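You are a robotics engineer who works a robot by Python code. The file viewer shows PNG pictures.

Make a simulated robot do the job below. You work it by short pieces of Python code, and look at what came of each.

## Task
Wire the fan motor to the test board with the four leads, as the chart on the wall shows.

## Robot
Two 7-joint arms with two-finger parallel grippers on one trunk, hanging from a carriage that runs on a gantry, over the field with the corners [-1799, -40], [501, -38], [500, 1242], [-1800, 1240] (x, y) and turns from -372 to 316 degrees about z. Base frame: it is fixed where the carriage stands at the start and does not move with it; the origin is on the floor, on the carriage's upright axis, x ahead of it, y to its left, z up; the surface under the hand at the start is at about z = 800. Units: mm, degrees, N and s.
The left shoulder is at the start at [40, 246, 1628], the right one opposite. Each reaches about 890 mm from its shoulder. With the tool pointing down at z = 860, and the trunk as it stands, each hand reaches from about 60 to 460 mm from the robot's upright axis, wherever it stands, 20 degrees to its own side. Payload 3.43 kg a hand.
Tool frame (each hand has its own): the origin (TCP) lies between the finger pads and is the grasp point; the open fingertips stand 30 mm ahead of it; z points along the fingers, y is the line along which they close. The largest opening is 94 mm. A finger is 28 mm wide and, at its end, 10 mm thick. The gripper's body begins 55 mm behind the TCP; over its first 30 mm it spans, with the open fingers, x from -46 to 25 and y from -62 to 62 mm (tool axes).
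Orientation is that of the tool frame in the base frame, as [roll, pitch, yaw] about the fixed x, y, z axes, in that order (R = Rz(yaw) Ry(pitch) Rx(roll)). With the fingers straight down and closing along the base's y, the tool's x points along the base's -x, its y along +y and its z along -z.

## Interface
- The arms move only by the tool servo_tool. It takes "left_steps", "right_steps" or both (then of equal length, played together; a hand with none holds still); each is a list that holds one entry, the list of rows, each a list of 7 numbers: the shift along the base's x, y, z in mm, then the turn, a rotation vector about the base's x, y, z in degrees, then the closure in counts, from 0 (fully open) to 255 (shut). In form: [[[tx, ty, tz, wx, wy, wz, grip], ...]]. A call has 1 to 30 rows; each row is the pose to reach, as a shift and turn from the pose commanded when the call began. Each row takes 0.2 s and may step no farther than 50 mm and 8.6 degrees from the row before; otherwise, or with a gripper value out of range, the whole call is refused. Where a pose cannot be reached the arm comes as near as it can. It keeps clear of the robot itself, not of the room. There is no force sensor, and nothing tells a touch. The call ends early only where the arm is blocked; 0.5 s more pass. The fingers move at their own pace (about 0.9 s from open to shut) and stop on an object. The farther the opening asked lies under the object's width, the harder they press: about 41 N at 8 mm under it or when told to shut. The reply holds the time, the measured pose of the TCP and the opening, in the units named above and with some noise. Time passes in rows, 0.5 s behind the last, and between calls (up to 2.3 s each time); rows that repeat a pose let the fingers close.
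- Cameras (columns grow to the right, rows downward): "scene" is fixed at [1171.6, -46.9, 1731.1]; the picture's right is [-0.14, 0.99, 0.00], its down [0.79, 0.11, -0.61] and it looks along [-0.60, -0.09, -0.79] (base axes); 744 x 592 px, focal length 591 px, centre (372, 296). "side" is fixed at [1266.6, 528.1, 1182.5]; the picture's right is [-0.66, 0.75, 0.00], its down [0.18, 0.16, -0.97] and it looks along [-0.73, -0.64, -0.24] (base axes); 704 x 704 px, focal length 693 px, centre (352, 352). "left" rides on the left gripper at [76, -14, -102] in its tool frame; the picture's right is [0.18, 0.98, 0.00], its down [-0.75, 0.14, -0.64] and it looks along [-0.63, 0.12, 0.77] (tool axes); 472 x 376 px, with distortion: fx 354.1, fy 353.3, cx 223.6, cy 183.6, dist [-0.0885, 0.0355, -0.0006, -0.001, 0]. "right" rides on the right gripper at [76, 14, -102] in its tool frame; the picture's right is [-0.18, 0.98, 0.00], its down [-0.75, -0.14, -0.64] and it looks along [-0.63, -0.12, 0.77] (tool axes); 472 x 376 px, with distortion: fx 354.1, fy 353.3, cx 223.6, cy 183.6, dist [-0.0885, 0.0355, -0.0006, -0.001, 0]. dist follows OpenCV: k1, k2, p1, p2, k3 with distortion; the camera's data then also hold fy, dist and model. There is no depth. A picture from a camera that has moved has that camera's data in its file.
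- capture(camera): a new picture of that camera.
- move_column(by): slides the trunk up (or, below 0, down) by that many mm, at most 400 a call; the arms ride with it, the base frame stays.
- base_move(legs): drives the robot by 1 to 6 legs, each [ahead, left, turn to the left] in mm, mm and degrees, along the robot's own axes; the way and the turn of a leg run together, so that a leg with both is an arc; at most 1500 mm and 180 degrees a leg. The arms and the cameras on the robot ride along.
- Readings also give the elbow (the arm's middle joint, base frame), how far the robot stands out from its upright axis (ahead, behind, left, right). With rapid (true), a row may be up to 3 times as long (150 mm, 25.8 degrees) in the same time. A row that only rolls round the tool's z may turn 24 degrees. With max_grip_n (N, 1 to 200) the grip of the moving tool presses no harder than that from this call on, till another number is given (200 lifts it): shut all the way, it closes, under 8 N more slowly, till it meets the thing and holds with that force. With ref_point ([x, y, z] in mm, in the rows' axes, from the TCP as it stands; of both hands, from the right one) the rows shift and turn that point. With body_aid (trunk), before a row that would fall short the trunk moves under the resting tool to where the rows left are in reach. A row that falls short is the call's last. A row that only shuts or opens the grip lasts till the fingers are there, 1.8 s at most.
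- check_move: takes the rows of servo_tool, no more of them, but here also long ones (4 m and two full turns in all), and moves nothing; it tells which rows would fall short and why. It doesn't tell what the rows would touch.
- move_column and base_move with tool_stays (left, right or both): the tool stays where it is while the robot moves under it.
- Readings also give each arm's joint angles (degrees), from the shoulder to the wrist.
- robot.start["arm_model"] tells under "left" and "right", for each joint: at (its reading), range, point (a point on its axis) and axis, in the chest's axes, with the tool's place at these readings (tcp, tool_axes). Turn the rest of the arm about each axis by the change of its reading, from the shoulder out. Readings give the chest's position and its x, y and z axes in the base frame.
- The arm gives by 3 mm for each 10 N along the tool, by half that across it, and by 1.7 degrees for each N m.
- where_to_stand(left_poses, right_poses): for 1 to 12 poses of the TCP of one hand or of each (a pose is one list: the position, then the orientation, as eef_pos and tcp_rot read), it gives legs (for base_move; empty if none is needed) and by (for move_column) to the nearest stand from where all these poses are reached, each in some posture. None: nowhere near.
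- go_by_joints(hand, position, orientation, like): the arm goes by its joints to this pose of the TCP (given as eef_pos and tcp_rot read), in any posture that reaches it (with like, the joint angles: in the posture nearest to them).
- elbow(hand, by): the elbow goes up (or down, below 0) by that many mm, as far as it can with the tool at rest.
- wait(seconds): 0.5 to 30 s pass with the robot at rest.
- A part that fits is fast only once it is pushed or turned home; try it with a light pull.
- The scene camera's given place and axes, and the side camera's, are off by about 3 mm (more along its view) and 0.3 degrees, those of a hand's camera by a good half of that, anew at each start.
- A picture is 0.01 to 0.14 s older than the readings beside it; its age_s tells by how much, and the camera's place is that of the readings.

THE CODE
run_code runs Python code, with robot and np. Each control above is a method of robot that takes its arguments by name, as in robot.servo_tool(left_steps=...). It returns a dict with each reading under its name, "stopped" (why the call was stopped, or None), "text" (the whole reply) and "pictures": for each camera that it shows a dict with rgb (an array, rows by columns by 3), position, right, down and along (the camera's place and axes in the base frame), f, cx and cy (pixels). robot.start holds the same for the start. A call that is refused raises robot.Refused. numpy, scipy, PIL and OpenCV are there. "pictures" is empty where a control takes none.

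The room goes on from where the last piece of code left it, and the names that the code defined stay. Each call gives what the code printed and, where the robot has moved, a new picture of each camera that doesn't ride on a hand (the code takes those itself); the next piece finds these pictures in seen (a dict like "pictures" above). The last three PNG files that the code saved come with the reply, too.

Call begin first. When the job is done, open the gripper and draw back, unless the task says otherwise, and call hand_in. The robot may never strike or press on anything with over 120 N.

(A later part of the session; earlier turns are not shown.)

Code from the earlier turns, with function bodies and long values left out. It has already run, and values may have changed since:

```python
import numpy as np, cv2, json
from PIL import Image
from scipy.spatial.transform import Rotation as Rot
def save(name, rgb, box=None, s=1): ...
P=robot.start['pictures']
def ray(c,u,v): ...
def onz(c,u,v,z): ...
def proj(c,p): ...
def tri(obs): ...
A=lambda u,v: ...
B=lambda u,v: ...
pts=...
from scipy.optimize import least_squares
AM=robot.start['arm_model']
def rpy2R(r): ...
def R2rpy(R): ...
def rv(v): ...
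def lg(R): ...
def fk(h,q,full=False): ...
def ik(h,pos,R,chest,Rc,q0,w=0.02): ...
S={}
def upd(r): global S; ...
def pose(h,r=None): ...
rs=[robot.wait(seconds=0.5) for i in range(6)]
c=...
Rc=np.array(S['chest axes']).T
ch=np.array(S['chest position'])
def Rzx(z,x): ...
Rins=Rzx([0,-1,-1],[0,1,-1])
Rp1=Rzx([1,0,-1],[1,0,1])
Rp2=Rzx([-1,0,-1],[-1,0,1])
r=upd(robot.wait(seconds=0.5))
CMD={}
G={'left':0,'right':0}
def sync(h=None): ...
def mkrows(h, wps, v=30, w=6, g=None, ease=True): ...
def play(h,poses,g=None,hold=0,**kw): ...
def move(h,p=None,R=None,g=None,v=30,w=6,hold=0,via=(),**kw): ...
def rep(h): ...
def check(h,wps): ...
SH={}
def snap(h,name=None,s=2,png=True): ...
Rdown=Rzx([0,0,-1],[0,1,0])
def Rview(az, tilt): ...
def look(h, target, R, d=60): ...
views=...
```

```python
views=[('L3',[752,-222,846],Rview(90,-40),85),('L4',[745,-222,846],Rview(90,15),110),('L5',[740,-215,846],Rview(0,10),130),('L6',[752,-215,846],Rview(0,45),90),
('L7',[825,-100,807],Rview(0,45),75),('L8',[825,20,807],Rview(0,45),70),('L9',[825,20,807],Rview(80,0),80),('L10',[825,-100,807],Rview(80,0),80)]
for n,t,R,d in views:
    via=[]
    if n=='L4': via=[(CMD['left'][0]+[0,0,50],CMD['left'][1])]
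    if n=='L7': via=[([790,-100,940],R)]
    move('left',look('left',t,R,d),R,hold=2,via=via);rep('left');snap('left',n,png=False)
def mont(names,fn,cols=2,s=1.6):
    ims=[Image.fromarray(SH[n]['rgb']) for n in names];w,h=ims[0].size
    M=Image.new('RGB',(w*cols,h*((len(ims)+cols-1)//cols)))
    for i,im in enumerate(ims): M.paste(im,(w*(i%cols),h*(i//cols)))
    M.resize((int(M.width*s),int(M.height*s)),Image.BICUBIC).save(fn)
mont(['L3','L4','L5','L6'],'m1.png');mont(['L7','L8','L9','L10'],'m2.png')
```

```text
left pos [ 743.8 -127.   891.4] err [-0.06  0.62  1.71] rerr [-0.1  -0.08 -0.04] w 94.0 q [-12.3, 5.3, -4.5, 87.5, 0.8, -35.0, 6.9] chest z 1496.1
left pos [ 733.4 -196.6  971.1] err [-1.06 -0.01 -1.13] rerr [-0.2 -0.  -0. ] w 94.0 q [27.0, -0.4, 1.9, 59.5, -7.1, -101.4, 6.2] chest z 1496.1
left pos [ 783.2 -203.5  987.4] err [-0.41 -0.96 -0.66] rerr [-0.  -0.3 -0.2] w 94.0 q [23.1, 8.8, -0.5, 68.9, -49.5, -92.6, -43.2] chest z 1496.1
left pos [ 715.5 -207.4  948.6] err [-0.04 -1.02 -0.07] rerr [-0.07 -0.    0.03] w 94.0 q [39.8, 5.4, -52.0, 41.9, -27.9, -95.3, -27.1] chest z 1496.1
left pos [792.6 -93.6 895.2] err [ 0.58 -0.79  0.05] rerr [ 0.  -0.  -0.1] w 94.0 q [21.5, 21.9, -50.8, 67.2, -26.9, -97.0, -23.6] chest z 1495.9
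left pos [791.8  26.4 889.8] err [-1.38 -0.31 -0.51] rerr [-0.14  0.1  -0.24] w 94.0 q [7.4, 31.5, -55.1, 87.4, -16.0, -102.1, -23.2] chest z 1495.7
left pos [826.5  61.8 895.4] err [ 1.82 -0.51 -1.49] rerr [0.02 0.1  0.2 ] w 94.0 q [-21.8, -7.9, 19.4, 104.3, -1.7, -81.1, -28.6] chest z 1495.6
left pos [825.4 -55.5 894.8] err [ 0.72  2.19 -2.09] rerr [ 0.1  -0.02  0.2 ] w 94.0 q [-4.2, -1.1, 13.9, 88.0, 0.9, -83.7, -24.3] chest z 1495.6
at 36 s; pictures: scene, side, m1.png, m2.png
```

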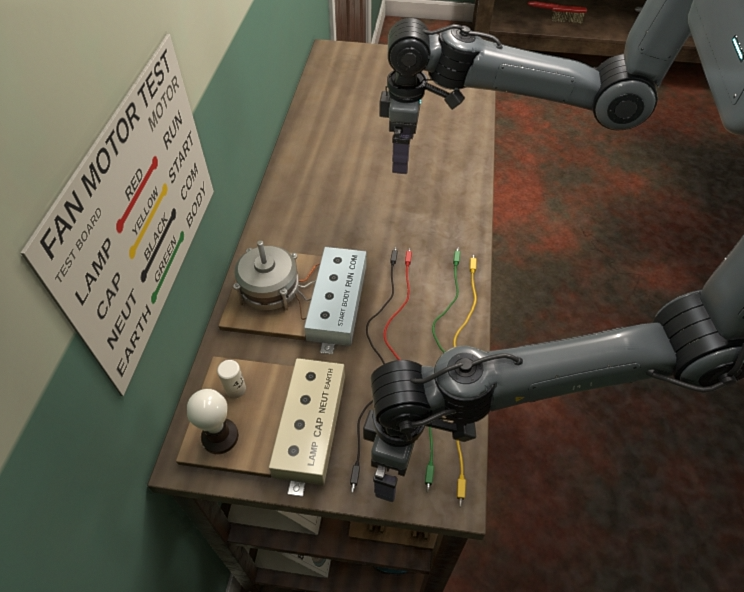

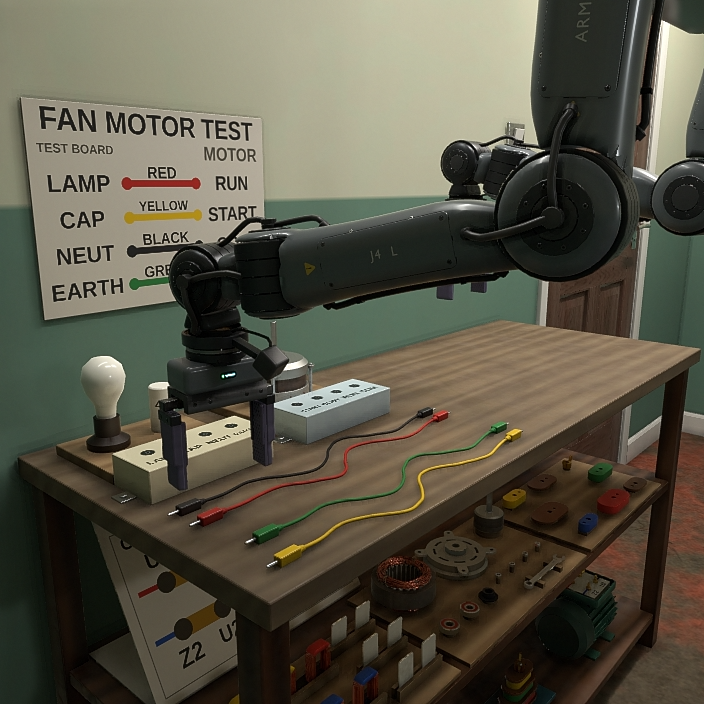

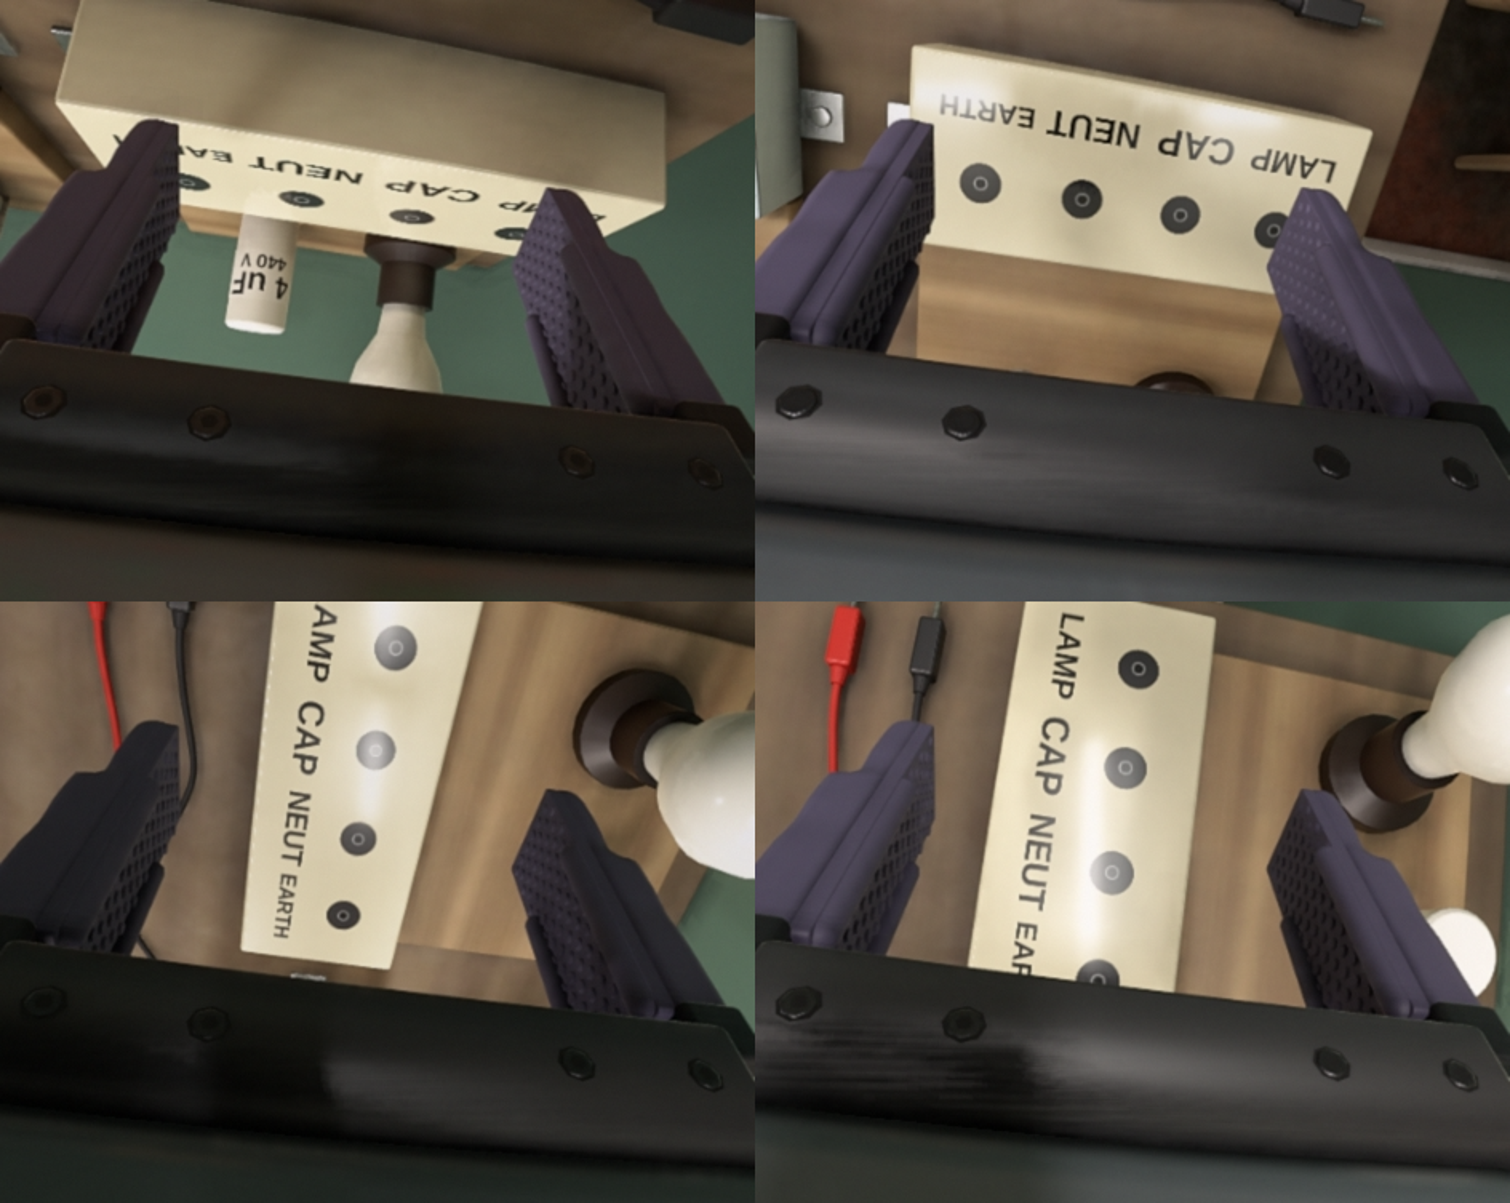

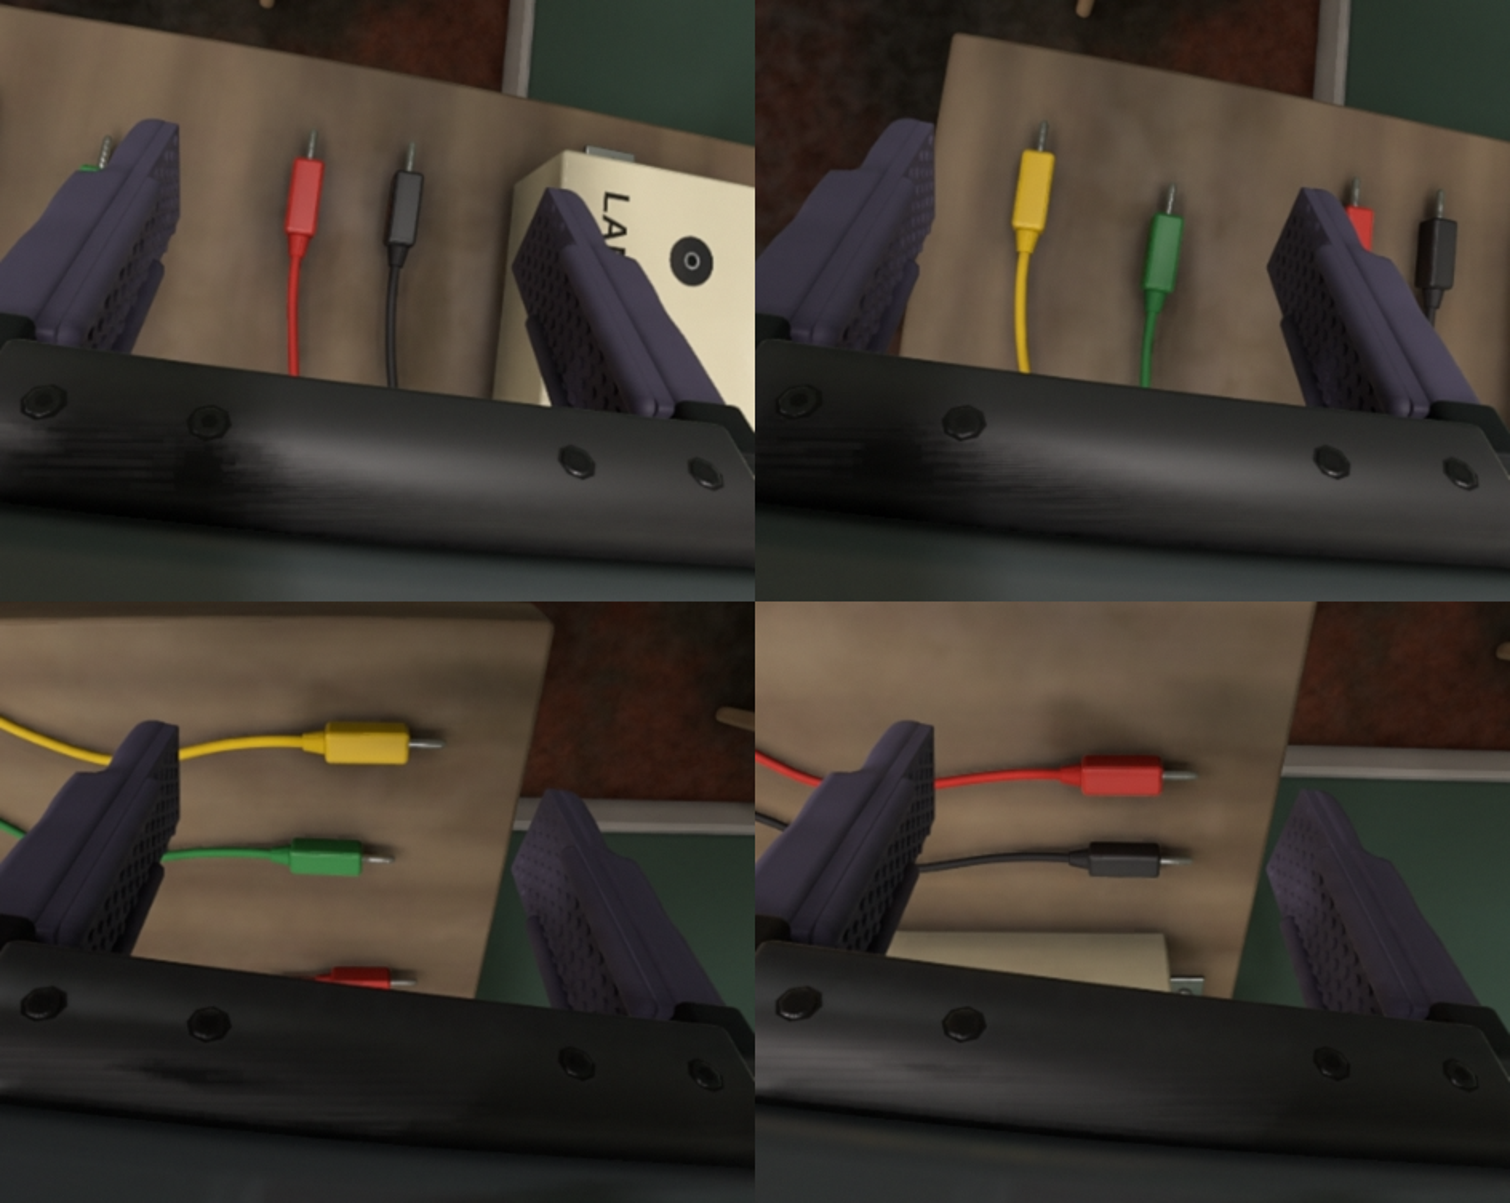

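```python
move('left',[850,0,1000],Rdown)
views=[('R1',[487,-222,846],Rview(90,0),120),('R2',[487,-222,846],Rview(90,-40),100),('R3',[487,-222,846],Rview(90,15),110),('R4',[487,-210,846],Rview(180,5),130),('R5',[470,-210,846],Rview(180,40),100),
('R6',[360,-100,807],Rview(180,45),80),('R7',[350,30,807],Rview(180,45),70),('R8',[350,30,807],Rview(100,0),80),('R9',[360,-100,807],Rview(100,0),80)]
for n,t,R,d in views: print(n,look('right',t,R,d))
check('right',[(look('right',t,R,d),R) for n,t,R,d in views])
```

```text
R1 [ 498.5  -159.58  969.84]
R2 [ 496.58 -113.46  894.43]
R3 [ 497.54 -196.59  972.23]
R4 [ 431.17 -197.54  983.72]
R5 [ 498.85 -200.42  961.3 ]
R6 [394.14 -92.33 899.99]
R7 [381.82  36.71 890.31]
R8 [350.32  72.31 896.89]
R9 [360.32 -57.69 896.89]
right hand would fall short: row 5, 6, 7, 8, 9 (row 5: joint 2 at its end (1 is at the shoulder); short by 19.0 mm and 11.0 degrees; another posture of the arm reaches the last pose; with body_aid the robot looks for a place from which the rows are in reach)
at 37 s; pictures: scene, side
```

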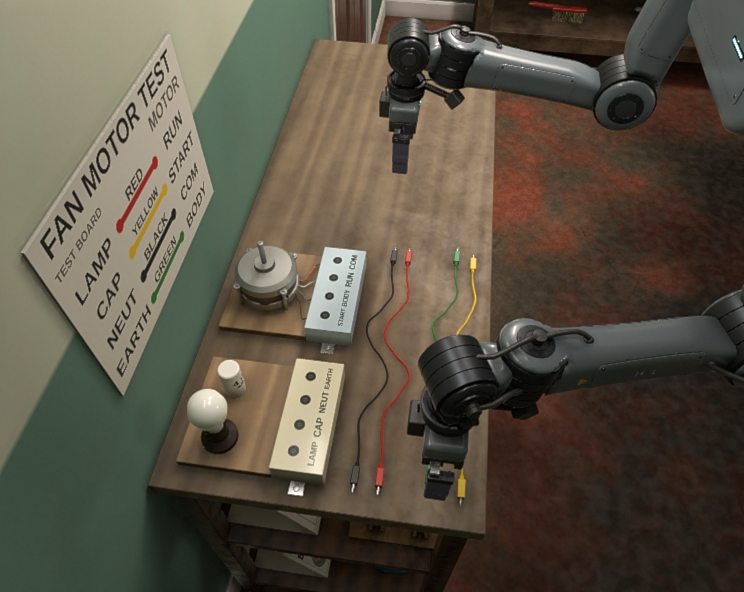

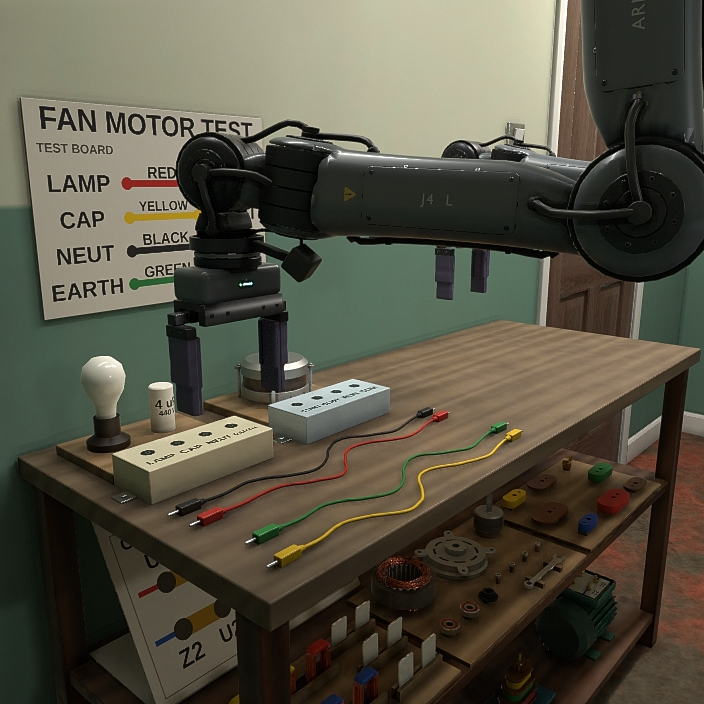

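```python
views=[('R1',[487,-222,846],Rview(90,0),120),('R2',[487,-222,846],Rview(90,-40),100),('R3',[470,-222,846],Rview(90,15),110),('R4',[470,-210,846],Rview(160,0),130),('R5',[470,-210,846],Rview(180,-35),130)]
check('right',[(look('right',t,R,d),R) for n,t,R,d in views])
for n,t,R,d in views:
    via=[]
    if n=='R3': via=[(CMD['right'][0]+[0,0,50],CMD['right'][1])]
    print(n,look('right',t,R,d))
    move('right',look('right',t,R,d),R,hold=2,via=via);rep('right');snap('right',n,png=False)
move('right',[100,-50,1020],Rdown,via=[([330,-150,1020],CMD['right'][1])]);rep('right')
mont(['R1','R2','R3','R4','R5'],'m1.png',cols=3,s=1.1)
for y,xs in [(-115,420),(47,554)]:
    check('left',[([500,y,960],Rdown),([385,y,900],Rp2),([385,y,832],Rp2),([385,y,900],Rp2),([xs,-190,930],Rins),([xs,-200,885],Rins)])
```

```text
every row is in reach
R1 [ 498.5  -159.58  969.84]
right pos [ 498.2 -157.2  969. ] err [-0.3   2.38 -0.84] rerr [0.1 0.2 0. ] w 93.9 q [20.4, -10.8, -27.2, 66.2, -1.8, -89.3, 30.6] chest z 1495.6
R2 [ 496.58 -113.46  894.43]
right pos [ 498.2 -112.5  894.1] err [ 1.62  0.96 -0.33] rerr [ 0.2   0.08 -0.26] w 93.9 q [19.6, 9.8, -77.3, 72.1, 30.6, -54.0, 51.0] chest z 1495.9
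R3 [ 480.54 -196.59  972.23]
right pos [ 481.2 -196.5  972.4] err [0.66 0.09 0.17] rerr [0.   0.39 0.1 ] w 93.9 q [37.5, -16.6, -12.4, 37.9, -6.2, -92.4, 26.4] chest z 1495.9
R4 [ 410.72 -175.17  978.33]
right pos [ 410.1 -172.6  977.5] err [-0.62  2.57 -0.83] rerr [-0.03 -0.09 -0.1 ] w 93.9 q [21.7, -5.3, -11.6, 68.3, -45.2, -90.8, -12.4] chest z 1495.9
R5 [ 338.71 -197.54  915.61]
right pos [ 338.  -195.9  914.5] err [-0.71  1.64 -1.11] rerr [-0.   0.1  0. ] w 93.9 q [33.2, 4.0, 13.2, 31.2, -63.6, -56.2, -46.8] chest z 1496.2
right pos [  99.3  -50.2 1019.6] err [-0.7 -0.2 -0.4] rerr [ 0.3 -0.1 -0.2] w 93.9 q [42.8, 64.8, -67.5, 99.0, -71.4, -21.1, 116.5] chest z 1495.0
left hand would fall short: row 2, 3 (row 2: the arm would meet the robot's body; short by 125.0 mm and 94.0 degrees; another posture of the arm reaches the last pose; with body_aid the robot looks for a place from which the rows are in reach)
left hand would fall short: row 2, 3, 4, 5 (row 2: the arm would meet the robot's body; short by 92.0 mm and 70.0 degrees; another posture of the arm reaches the last pose; with body_aid the robot looks for a place from which the rows are in reach)
at 57 s; pictures: scene, side, m1.png
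```

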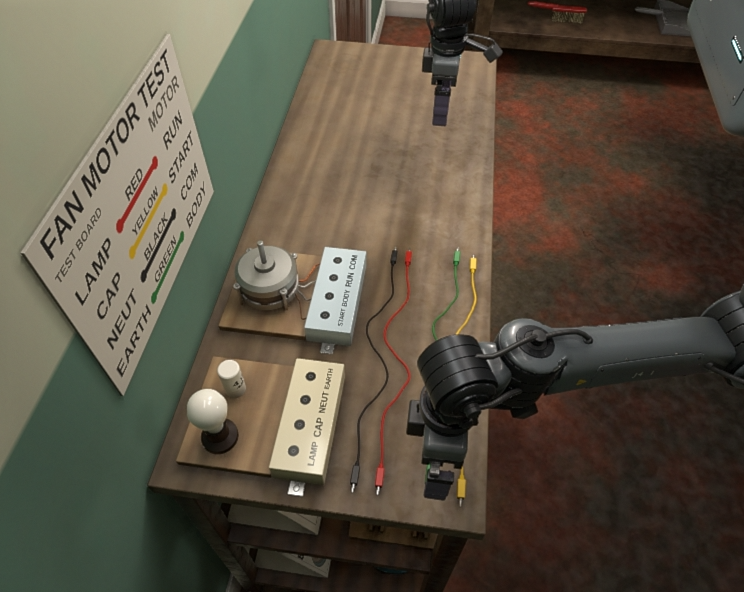

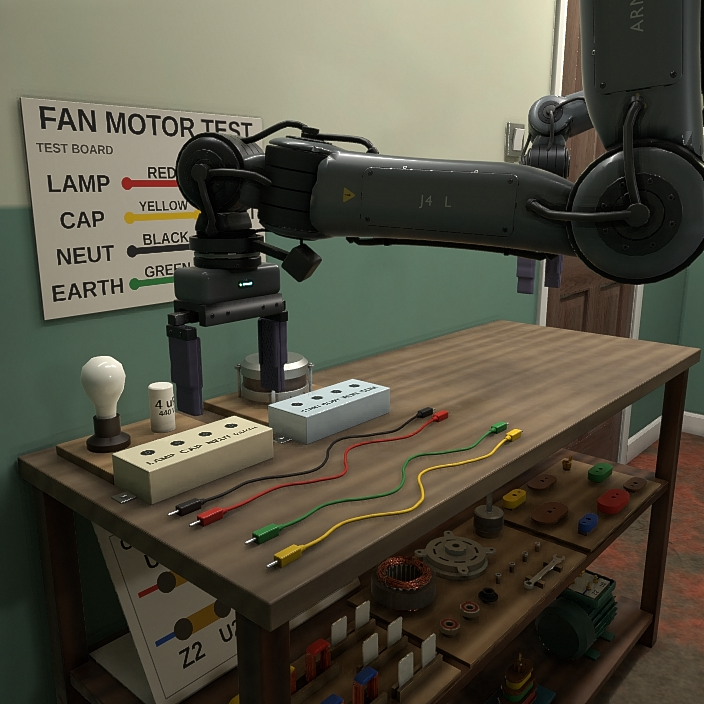

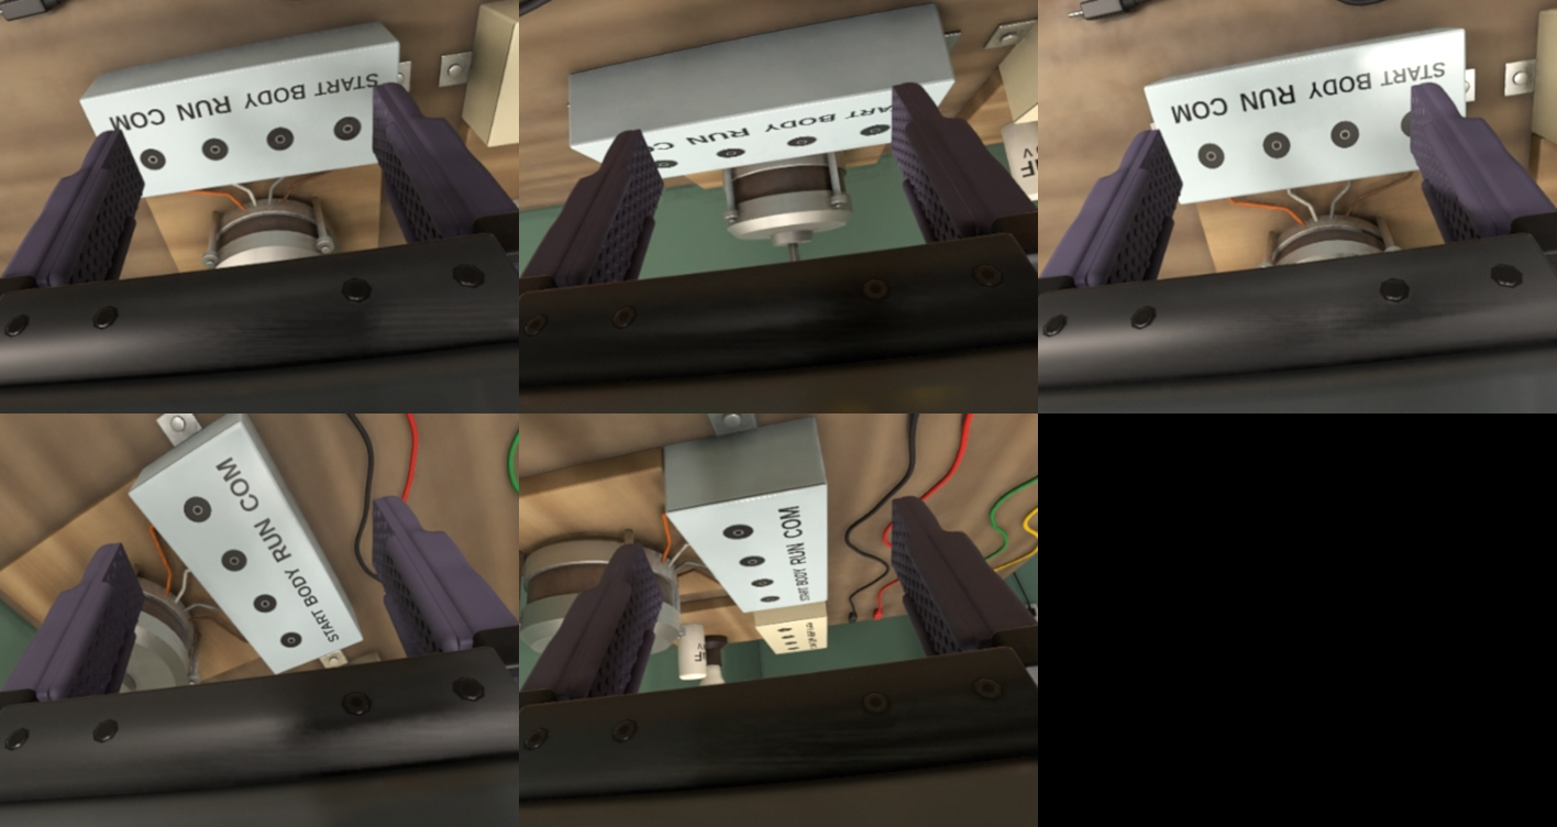

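```python
from scipy.ndimage import map_coordinates, gaussian_filter
SOCK={'LAMP':[820,-222,845],'CAP':[775,-222,845],'NEUT':[730,-222,845],'EARTH':[685,-222,845],'START':[554,-222,845],'BODY':[509,-222,845],'RUN':[464,-222,845],'COM':[419,-222,845]}
SOCK={k:np.array(v,float) for k,v in SOCK.items()}
CAL={'left':np.zeros(6),'right':np.zeros(6),'scene':np.zeros(6),'side':np.zeros(6)}
def cal(c,x=None,h=None):
    h=h or c['h'];x=CAL[h] if x is None else x
    M=np.c_[c['right'],c['down'],c['along']];U,_,Vt=np.linalg.svd(M);M=U@Vt
    d=dict(c);d['position']=np.array(c['position'])+M@x[:3];M=M@rv(x[3:])
    d['right'],d['down'],d['along']=M.T;return d
def ortho(c,center,half=16,res=0.25,ex=(1,0,0),ey=(0,-1,0),half2=None):
    half2=half2 or half
    a=np.arange(-half,half+1e-6,res);b=np.arange(-half2,half2+1e-6,res);X,Y=np.meshgrid(a,b)
    Pw=np.array(center)+X[...,None]*np.array(ex)+Y[...,None]*np.array(ey)
    uv=proj(c,Pw.reshape(-1,3)).reshape(*X.shape,2).astype(np.float32)
    return cv2.remap(np.ascontiguousarray(c['rgb']),uv[...,0],uv[...,1],cv2.INTER_CUBIC)
def findsock(c,p,rad=9):
    g=c['rgb'].astype(float).mean(2);p=np.array(p,float)
    uv=proj(c,p)
    if not(8<uv[0]<g.shape[1]-8 and 6<uv[1]<g.shape[0]-6) or (p-c['position'])@c['along']<0: return None
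    o=ortho(c,p,20,0.5).astype(np.float32).mean(2)
    a=np.arange(-12,12.01,.5);X,Y=np.meshgrid(a,a);rr=np.hypot(X,Y);T=(rr>rad).astype(np.float32)
    m=cv2.matchTemplate(o,T,cv2.TM_CCOEFF_NORMED);j,i=np.unravel_index(m.argmax(),m.shape)
    q=p+[(i-16)*.5,-(j-16)*.5,0]
    if m.max()<0.6: return None
    for it in range(2):
        th=np.linspace(0,2*np.pi,48,endpoint=False);rs=np.arange(5.5,13,.1);E=[]
        for t in th:
            e=np.array([np.cos(t),np.sin(t),0]);w=proj(c,q+rs[:,None]*e)
            v=map_coordinates(g,[w[:,1],w[:,0]],order=3,mode='nearest',prefilter=False)
            lo,hi=v[:10].mean(),v[-10:].mean()
            if hi-lo<30: continue
            k=np.argmax(v>(lo+hi)/2);E.append(q+rs[k]*e)
        E=np.array(E)
        if len(E)<42: return None
        s=least_squares(lambda x:np.hypot(E[:,0]-x[0],E[:,1]-x[1])-x[2],[q[0],q[1],rad],loss='soft_l1',f_scale=.2)
        q=np.array([s.x[0],s.x[1],p[2]])
    return proj(c,q),s.x[2],np.std(s.fun),q
OBS=[]
for n in ['L1','L2','L3','L4','L5','L6','L7','R1','R2','R3','R4','R5']:
    for k,p in SOCK.items():
        f=findsock(SH[n],p)
        if f and f[2]<0.35: OBS.append((n,k,f[0]));print(n,k,f[0],round(f[1],2),round(f[2],2),f[3])
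```

```text
L1 LAMP [319.25  68.03] 8.96 0.07 [ 819.38 -218.54  845.  ]
L1 CAP [258.68  56.27] 9.01 0.05 [ 774.5  -218.62  845.  ]
L1 NEUT [195.04  44.52] 9.01 0.06 [ 729.54 -218.64  845.  ]
L1 EARTH [129.4   33.15] 8.99 0.05 [ 684.67 -218.7   845.  ]
L2 LAMP [355.82  31.28] 8.98 0.08 [ 819.88 -220.01  845.  ]
L2 CAP [278.75  14.77] 9.06 0.1 [ 774.72 -220.17  845.  ]
L3 CAP [256.99 135.26] 8.84 0.12 [ 773.52 -216.35  845.  ]
L3 NEUT [187.99 124.32] 8.79 0.14 [ 729.02 -216.69  845.  ]
L4 CAP [265.41 134.09] 9.03 0.05 [ 774.81 -218.55  845.  ]
L4 NEUT [203.98 124.24] 8.98 0.05 [ 729.84 -218.75  845.  ]
L4 EARTH [140.5  114.34] 9.0 0.06 [ 685.02 -218.93  845.  ]
L5 LAMP [247.01  28.94] 9.09 0.07 [ 817.93 -217.71  845.  ]
L5 CAP [234.44  92.74] 9.28 0.05 [ 773.11 -217.73  845.  ]
L5 NEUT [223.54 148.16] 9.0 0.05 [ 728.03 -217.76  845.  ]
L5 EARTH [214.2  195.79] 8.95 0.05 [ 683.1  -217.81  845.  ]
L6 LAMP [239.34  41.95] 8.97 0.06 [ 817.64 -218.07  845.  ]
L6 CAP [231.34 103.66] 9.08 0.04 [ 772.89 -218.27  845.  ]
L6 NEUT [223.13 169.19] 8.98 0.1 [ 727.96 -218.67  845.  ]
L7 LAMP [431.89 162.89] 8.97 0.05 [ 818.93 -217.52  845.  ]
R1 START [315.49 116.64] 8.94 0.05 [ 553.56 -219.3   845.  ]
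R1 BODY [254.37 126.1 ] 9.01 0.06 [ 508.62 -219.37  845.  ]
R1 RUN [195.1  135.54] 8.93 0.05 [ 463.61 -219.47  845.  ]
R1 COM [138.63 144.68] 8.89 0.07 [ 418.7  -219.49  845.  ]
R2 START [322.95 118.01] 8.85 0.31 [ 555.07 -221.97  845.  ]
R2 BODY [256.87 128.29] 8.98 0.16 [ 509.71 -221.78  845.  ]
R2 RUN [192.18 138.81] 8.92 0.17 [ 463.74 -221.95  845.  ]
R3 BODY [278.73 122.  ] 9.06 0.07 [ 510.6  -218.03  845.  ]
R3 RUN [216.52 131.85] 9.01 0.05 [ 465.37 -218.08  845.  ]
R3 COM [157.03 141.5 ] 9.0 0.05 [ 420.25 -218.11  845.  ]
R4 START [264.31 205.51] 8.79 0.05 [ 555.13 -217.59  845.  ]
R4 BODY [240.6  172.46] 8.88 0.06 [ 510.33 -217.67  845.  ]
R4 RUN [212.49 133.36] 8.95 0.05 [ 465.39 -217.73  845.  ]
R4 COM [179.12  87.12] 8.97 0.05 [ 420.53 -217.8   845.  ]
R5 START [227.86 168.34] 8.82 0.16 [ 555.06 -216.16  845.  ]
R5 BODY [220.86 153.61] 8.85 0.18 [ 510.35 -216.29  845.  ]
R5 RUN [211.66 134.06] 8.85 0.07 [ 465.21 -216.34  845.  ]
R5 COM [198.91 107.43] 8.91 0.06 [ 420.26 -216.52  845.  ]
at 57 s; pictures: none, as the robot has not moved
```

```python
for n in ['scene','side']:
    SH[n+'0']=dict(P[n]);SH[n+'0']['h']=n
FOBS=[]
for k,(a,b) in list(pts.items())[:8]:
    FOBS.append(('scene0',k,np.array(A(*a)[1:])));FOBS.append(('side0',k,np.array(B(*b)[1:])))
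def socks(x):
    o={}
    for (ks,y) in [(['LAMP','CAP','NEUT','EARTH'],x[0:4]),(['START','BODY','RUN','COM'],x[4:8])]:
        for i,k in enumerate(ks): o[k]=y[:3]+(1.5-i)*45*np.array([np.cos(y[3]/100),np.sin(y[3]/100),0])
    return o
names=sorted({o[0] for o in OBS})
def res(x):
    sk=socks(x);C={'left':x[8:14],'right':x[14:20]};out=[]
    for n,k,uv in OBS:
        c=cal(SH[n],C[SH[n]['h']]);i=names.index(n);c['position']=c['position']+x[20+3*i:23+3*i]
        out+=list((proj(c,sk[k])-uv)/0.2)
    for h in C: out+=list(C[h][:3]/1.5)+list(C[h][3:]/0.2)
    out+=list(x[20:]/0.4)
    return np.array(out)
x0=np.r_[752,-219,845,0,487,-219,845,0,np.zeros(12+3*len(names))]
s=least_squares(res,x0)
print(s.x[:20]);print(dict(zip(names,s.x[20:].reshape(-1,3))));print(np.std(s.fun[:2*len(OBS)])*.2)
print(np.sqrt(np.diag(np.linalg.inv(s.jac.T@s.jac)))[:20])
SOCK=socks(s.x);CAL['left']=s.x[8:14];CAL['right']=s.x[14:20];print(SOCK)
```

```text
[ 751.53 -217.88  844.77    0.1   486.27 -217.58  845.34    0.12   -1.     -0.28   -0.71    0.09    0.16    0.13   -0.94   -0.9    -0.97   -0.07   -0.01
   -0.  ]
{'L1': array([-0.25, -0.08, -0.03]), 'L2': array([-0.  ,  0.34, -0.49]), 'L3': array([ 0.49, -0.19,  0.82]), 'L4': array([-0.5 ,  0.12, -0.04]), 'L5': array([ 0.22, -0.39, -0.07]), 'L6': array([ 0.35,  0.19, -0.09]), 'L7': array([-0.3 ,  0.02, -0.09]), 'R1': array([ 0.9 ,  0.6 , -0.07]), 'R2': array([ 0.  , -0.01, -0.22]), 'R3': array([-0.82, -0.57, -0.24]), 'R4': array([-0.28,  0.47,  0.05]), 'R5': array([ 0.19, -0.49,  0.49])}
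0.0939811077218874
[0.28 0.27 0.39 0.23 0.37 0.32 0.61 0.26 0.6  0.62 0.42 0.13 0.12 0.12 0.67 0.66 0.47 0.09 0.13 0.11]
{'LAMP': array([ 819.03, -217.81,  844.77]), 'CAP': array([ 774.03, -217.86,  844.77]), 'NEUT': array([ 729.03, -217.91,  844.77]), 'EARTH': array([ 684.03, -217.95,  844.77]), 'START': array([ 553.77, -217.5 ,  845.34]), 'BODY': array([ 508.77, -217.55,  845.34]), 'RUN': array([ 463.77, -217.61,  845.34]), 'COM': array([ 418.77, -217.66,  845.34])}
at 57 s; pictures: none, as the robot has not moved
```

```python
def crop(n,uv,half=40,s=7):
    c=SH[n];u,v=int(uv[0]),int(uv[1])
    im=Image.fromarray(c['rgb']).crop((u-half,v-half,u+half,v+half)).resize((2*half*s,2*half*s),Image.BICUBIC)
    return np.array(im),(u-half,v-half)
def plugwire(front,ax,up,W=14,Hh=14,L=34,pin=14):
    ax=np.array(ax,float);up=np.array(up,float);sd_=np.cross(up,ax);front=np.array(front,float)
    V={(i,j,k):front-i*L*ax+j*W/2*sd_+k*Hh/2*up for i in(0,1) for j in(-1,1) for k in(-1,1)}
    E=[(V[a],V[b]) for a in V for b in V if a<b and sum(x!=y for x,y in zip(a,b))==1]
    E.append((front,front+pin*ax));return E
def draw(n,center,E,half=40,s=7,gamma=1,col=(0,255,255)):
    c=cal(SH[n]);im,o=crop(n,proj(c,center),half,s)
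    im=np.ascontiguousarray((255*(im/255.)**gamma).astype(np.uint8))
    for a,b in E:
        w=(proj(c,[a,b])-o+.5)*s-.5
        cv2.line(im,tuple((w[0]*16).astype(int)),tuple((w[1]*16).astype(int)),col,1,cv2.LINE_AA,4)
    return im
def colmask(rgb,col):
    r,g,b=[rgb[...,i].astype(float) for i in range(3)];t=r+g+b+1
    if col=='red': return np.clip(((r-g)/t-0.12)/0.28,0,1)
    if col=='green': return np.clip(((g-r)/t+0.05)/0.3,0,1)
    if col=='yellow': return np.clip(((g-b)/t-0.09)/0.2,0,1)
    if col=='black': return np.clip((0.11-(r-b)/t)/0.1,0,1)
ims=[]
for n in ['L8','L9']:
    ims.append(draw(n,[838,49,807],plugwire([841,49,807],[1,0,0],[0,0,1]),50,6))
ims2=[]
for n in ['L7','L10']:
    ims2.append(draw(n,[838,-80,807],plugwire([841,-80,807],[1,0,0],[0,0,1]),50,6))
save('a.png',np.vstack([np.hstack(ims),np.hstack(ims2)]))
```

```text
at 57 s; pictures: a.png
```

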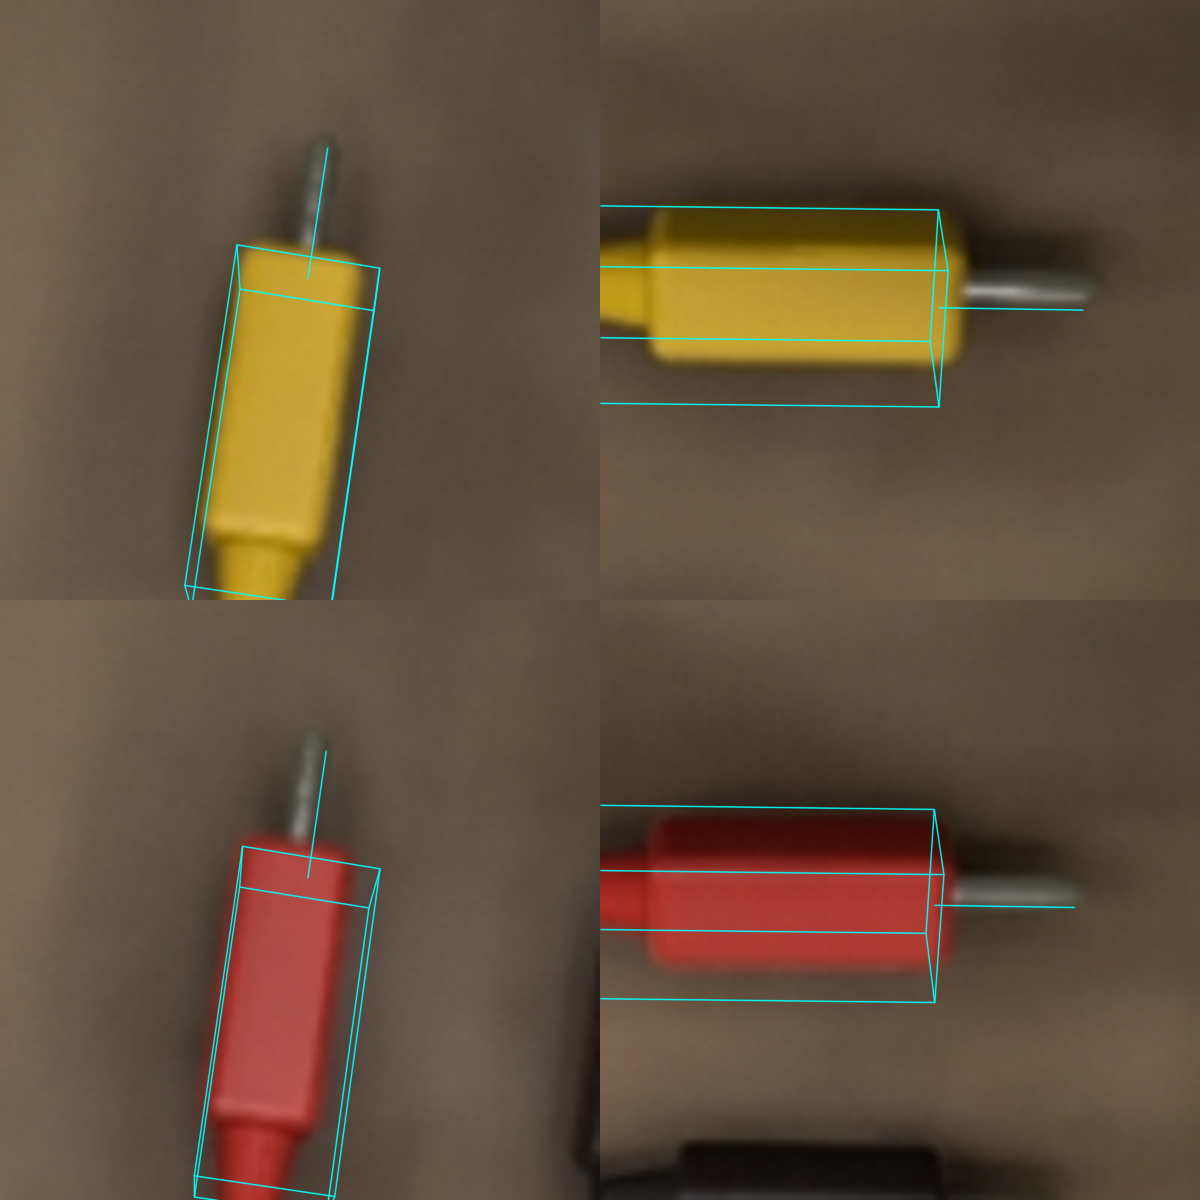

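```python
def colsig(rgb,col):
    r,g,b=[rgb[...,i].astype(float) for i in range(3)]
    if col=='red': return r-1.25*g
    if col=='green': return g-0.85*r
    if col=='yellow': return g-1.3*b
    if col=='black': return -(r-b)
def silh(c,front,Rp,W=12,L=30,rr=1.2):
    # convex hull (px) of rounded box; Rp columns: axis, side, up
    pts_=[]
    for i,sx in((0,1),(1,-1)):
        for j in(-1,1):
            for k in(-1,1):
                cc=np.array([-i*L-sx*rr,j*(W/2-rr),k*(W/2-rr)])
                for d in[(1,0,0),(0,1,0),(0,0,1),(0,.707,.707),(.707,.707,0),(.707,0,.707),(.577,.577,.577)]:
                    pts_.append(cc+rr*np.array(d)*[sx,j,k])
    uv=proj(c,front+np.array(pts_)@Rp.T).astype(np.float32)
    return cv2.convexHull(uv)[:,0].astype(float)
def Rax(yaw,pitch=0,roll=0): return rpy2R([roll,pitch,yaw])
def pinwire(front,Rp,pin=14,r=2):
    E=[]
    for d in (Rp[:,1],-Rp[:,1],Rp[:,2],-Rp[:,2]): E.append((front+r*d,front+r*d+(pin-2)*Rp[:,0]));E.append((front+r*d+(pin-2)*Rp[:,0],front+pin*Rp[:,0]))
    return E
def show(n,front,Rp,half=50,s=6,gamma=.7,W=12,L=30,extra=(),pinw=False):
    c=cal(SH[n]);front=np.array(front,float);ctr=front-5*Rp[:,0]
    im=draw(n,ctr,(pinwire(front,Rp) if pinw else [(front+10*Rp[:,0],front+14*Rp[:,0])])+list(extra),half,s,gamma);uv=proj(c,ctr);o=np.array([int(uv[0])-half,int(uv[1])-half])
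    h=(silh(c,front,Rp,W,L)-o+.5)*s-.5
    cv2.polylines(im,[(h*16).astype(np.int32)],True,(0,255,255),1,cv2.LINE_AA,4);return im
def edgepts(n,front,Rp,col,W=12,L=30,rng=4,smin=-28,smax=1):
    c=cal(SH[n]);g=colsig(c['rgb'],col);h=silh(c,front,Rp,W,L);cen=h.mean(0);out=[]
    a0,a1=proj(c,[front-L*Rp[:,0],front]);axv=a1-a0
    for a,b in zip(h,np.roll(h,-1,0)):
        l=np.linalg.norm(b-a)
        if l<6: continue
        t=(b-a)/l;nn=np.array([t[1],-t[0]]);nn*=np.sign(nn@(a-cen))
        for s_ in np.arange(1.5,l-1.4,1.0):
            p=a+t*s_;sa=(p-a1)@axv/(axv@axv)*L
            if sa<smin: continue
            if abs(nn@axv)/np.linalg.norm(axv)>.7 and abs(np.cross(np.r_[axv,0],np.r_[p-a1,0])[2])/np.linalg.norm(axv)<5: continue
            ts=np.arange(-rng,rng+.01,.1);w=p+ts[:,None]*nn
            v=map_coordinates(g,[w[:,1],w[:,0]],order=3,mode='nearest',prefilter=False);d=-np.gradient(v);k=d.argmax()
            if d[k]*10>2.0 and 3<k<len(ts)-4: out.append(w[k])
    return np.array(out)
def hulld(h,Q):
    hh=h.astype(np.float32).reshape(-1,1,2);cen=h.mean(0);a=h;b=np.roll(h,-1,0);t=b-a;l=np.linalg.norm(t,axis=1);ok=l>1e-3
    nn=np.c_[t[:,1],-t[:,0]][ok]/l[ok,None];a=a[ok];nn*=np.sign(((a-cen)*nn).sum(1))[:,None]
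    return ((Q[:,None,:]-a[None])*nn[None]).sum(2).max(1)
def fitplug(ns,front,yaw,col,freez=False,freeW=False,W=12):
    x=np.array([*front,yaw,W],float)
    for rng in(6,4,3):
        Q={n:edgepts(n,x[:3],Rax(x[3]),col,x[4],rng=rng) for n in ns}
        def f(y):
            return np.concatenate([hulld(silh(cal(SH[n]),y[:3],Rax(y[3]),y[4]),Q[n]) for n in ns if len(Q[n])]+[[(y[2]-front[2])*(.01 if freez else 100),(y[4]-W)*(.01 if freeW else 100)]])
        s=least_squares(f,x,loss='soft_l1',f_scale=.4,diff_step=None,x_scale=1,jac=lambda y:np.array([(f(y+e*.05)-f(y-e*.05))/.1 for e in np.eye(5)]).T);x=s.x
    return x,np.std(s.fun),len(s.fun)
fy=fitplug(['L8','L9'],[843,49,806],0,'yellow',True,True);print(fy)
fr=fitplug(['L7','L10'],[843,-79,806],0,'red',True,True);print(fr)
fg=fitplug(['L8','L9'],[828,-2,806],0,'green',True,True);print(fg)
fk_=fitplug(['L7','L10'],[844,-118,806],0,'black',True,True);print(fk_)
save('a.png',np.vstack([np.hstack([show(n,f[0][:3],Rax(f[0][3]),50,4,W=f[0][4]) for n in ns for f in fs]) for ns,fs in[(['L8','L9'],[fy,fg]),(['L7','L10'],[fr,fk_])]]))
```

```text
(array([843.12,  49.68, 803.77,  -0.12,  11.82]), np.float64(0.19273686470606624), 186)
(array([842.13, -78.41, 807.13,   0.48,  11.58]), np.float64(0.27928267426266323), 187)
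(array([826.94,  -3.88, 802.09,  -2.05,  10.99]), np.float64(0.3876559509520951), 167)
(array([ 844.37, -118.99,  805.24,   -0.67,   10.91]), np.float64(0.5889586979823205), 164)
at 57 s; pictures: a.png
```

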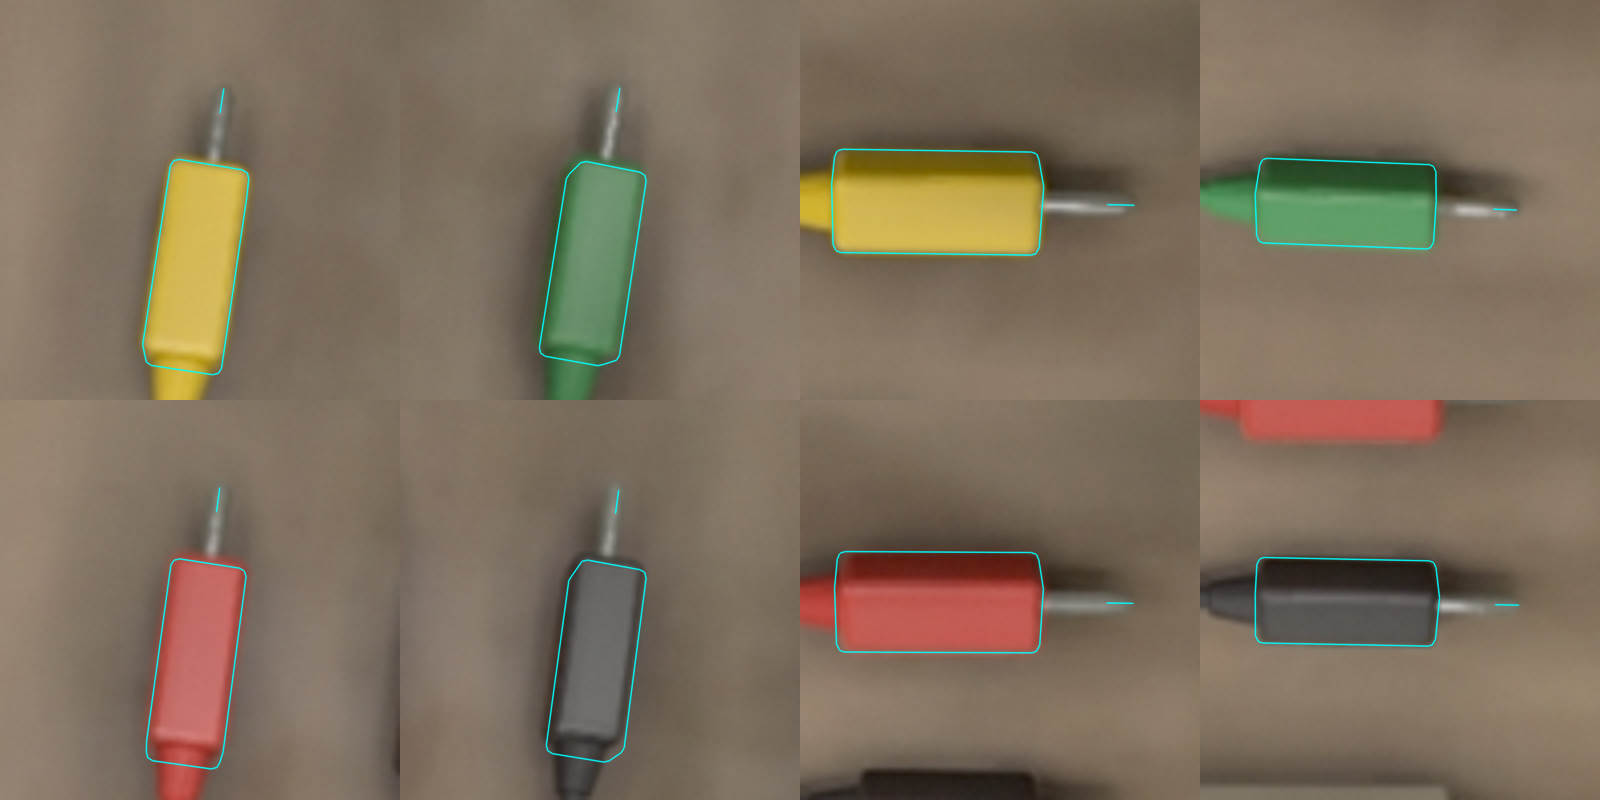

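```python
def toolcam(c):
    d=dict(c);R=c['tR'];d['position']=R.T@(c['position']-c['tp'])
    for k in('right','down','along'): d[k]=R.T@c[k]
    return d
ct=toolcam(cal(SH['L1']))
for (u,v),y in[((223,157),-47),((223,272),-47),((684,236),47),((641,335),47),((197,225),-47),((203,330),-47),((704,310),47),((660,397),47)]:
    o,d=ray(ct,u/2-.25,v/2-.25);print(o+d*(y-o[1])/d[1])
c=snap('side');c['h']='side';SH['s1']=c
p,R=pose('left')
E=[]
def boxwire(lo,hi,p,R):
    V={(i,j,k):p+R@np.array([(lo,hi)[i][0],(lo,hi)[j][1],(lo,hi)[k][2]]) for i in(0,1) for j in(0,1) for k in(0,1)}
    return [(V[a],V[b]) for a in V for b in V if a<b and sum(x!=y for x,y in zip(a,b))==1]
E=boxwire([-46,-62,-85],[25,62,-55],p,R)+boxwire([-14,47,-55],[14,57,30],p,R)
save('a.png',draw('s1',p+[0,0,60],E,110,5,.5))
c=snap('scene');c['h']='scene';SH['s2']=c
save('b.png',draw('s2',p+[0,0,60],E,90,6,.5))
c=dict(P['scene']);c['h']='scene';SH['s3']=c;p,R=pose('right',robot.start)
save('c.png',draw('s3',p+[0,0,60],boxwire([-46,-62,-85],[25,62,-55],p,R),80,6,.5))
def pl(p,R): return [*map(float,p),*map(float,R2rpy(R))]
print(robot.where_to_stand(left_poses=[pl([385,-115,832],Rp2),pl([385,-115,900],Rp2),pl([385,47,832],Rp2),pl([420,-200,885],Rins),pl([554,-200,885],Rins)])['text'])
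```

```text
[ 16.04 -47.    21.84]
[ -8.9 -47.   20.8]
[12.9  47.   27.78]
[-13.61  47.    27.47]
[ 11.63 -47.     3.53]
[-11.83 -47.     4.62]
[ 8.47 47.    6.78]
[-14.6   47.     6.93]
legs: []
by: -200.0
at 57 s; pictures: scene, side, a.png, b.png, c.png
```

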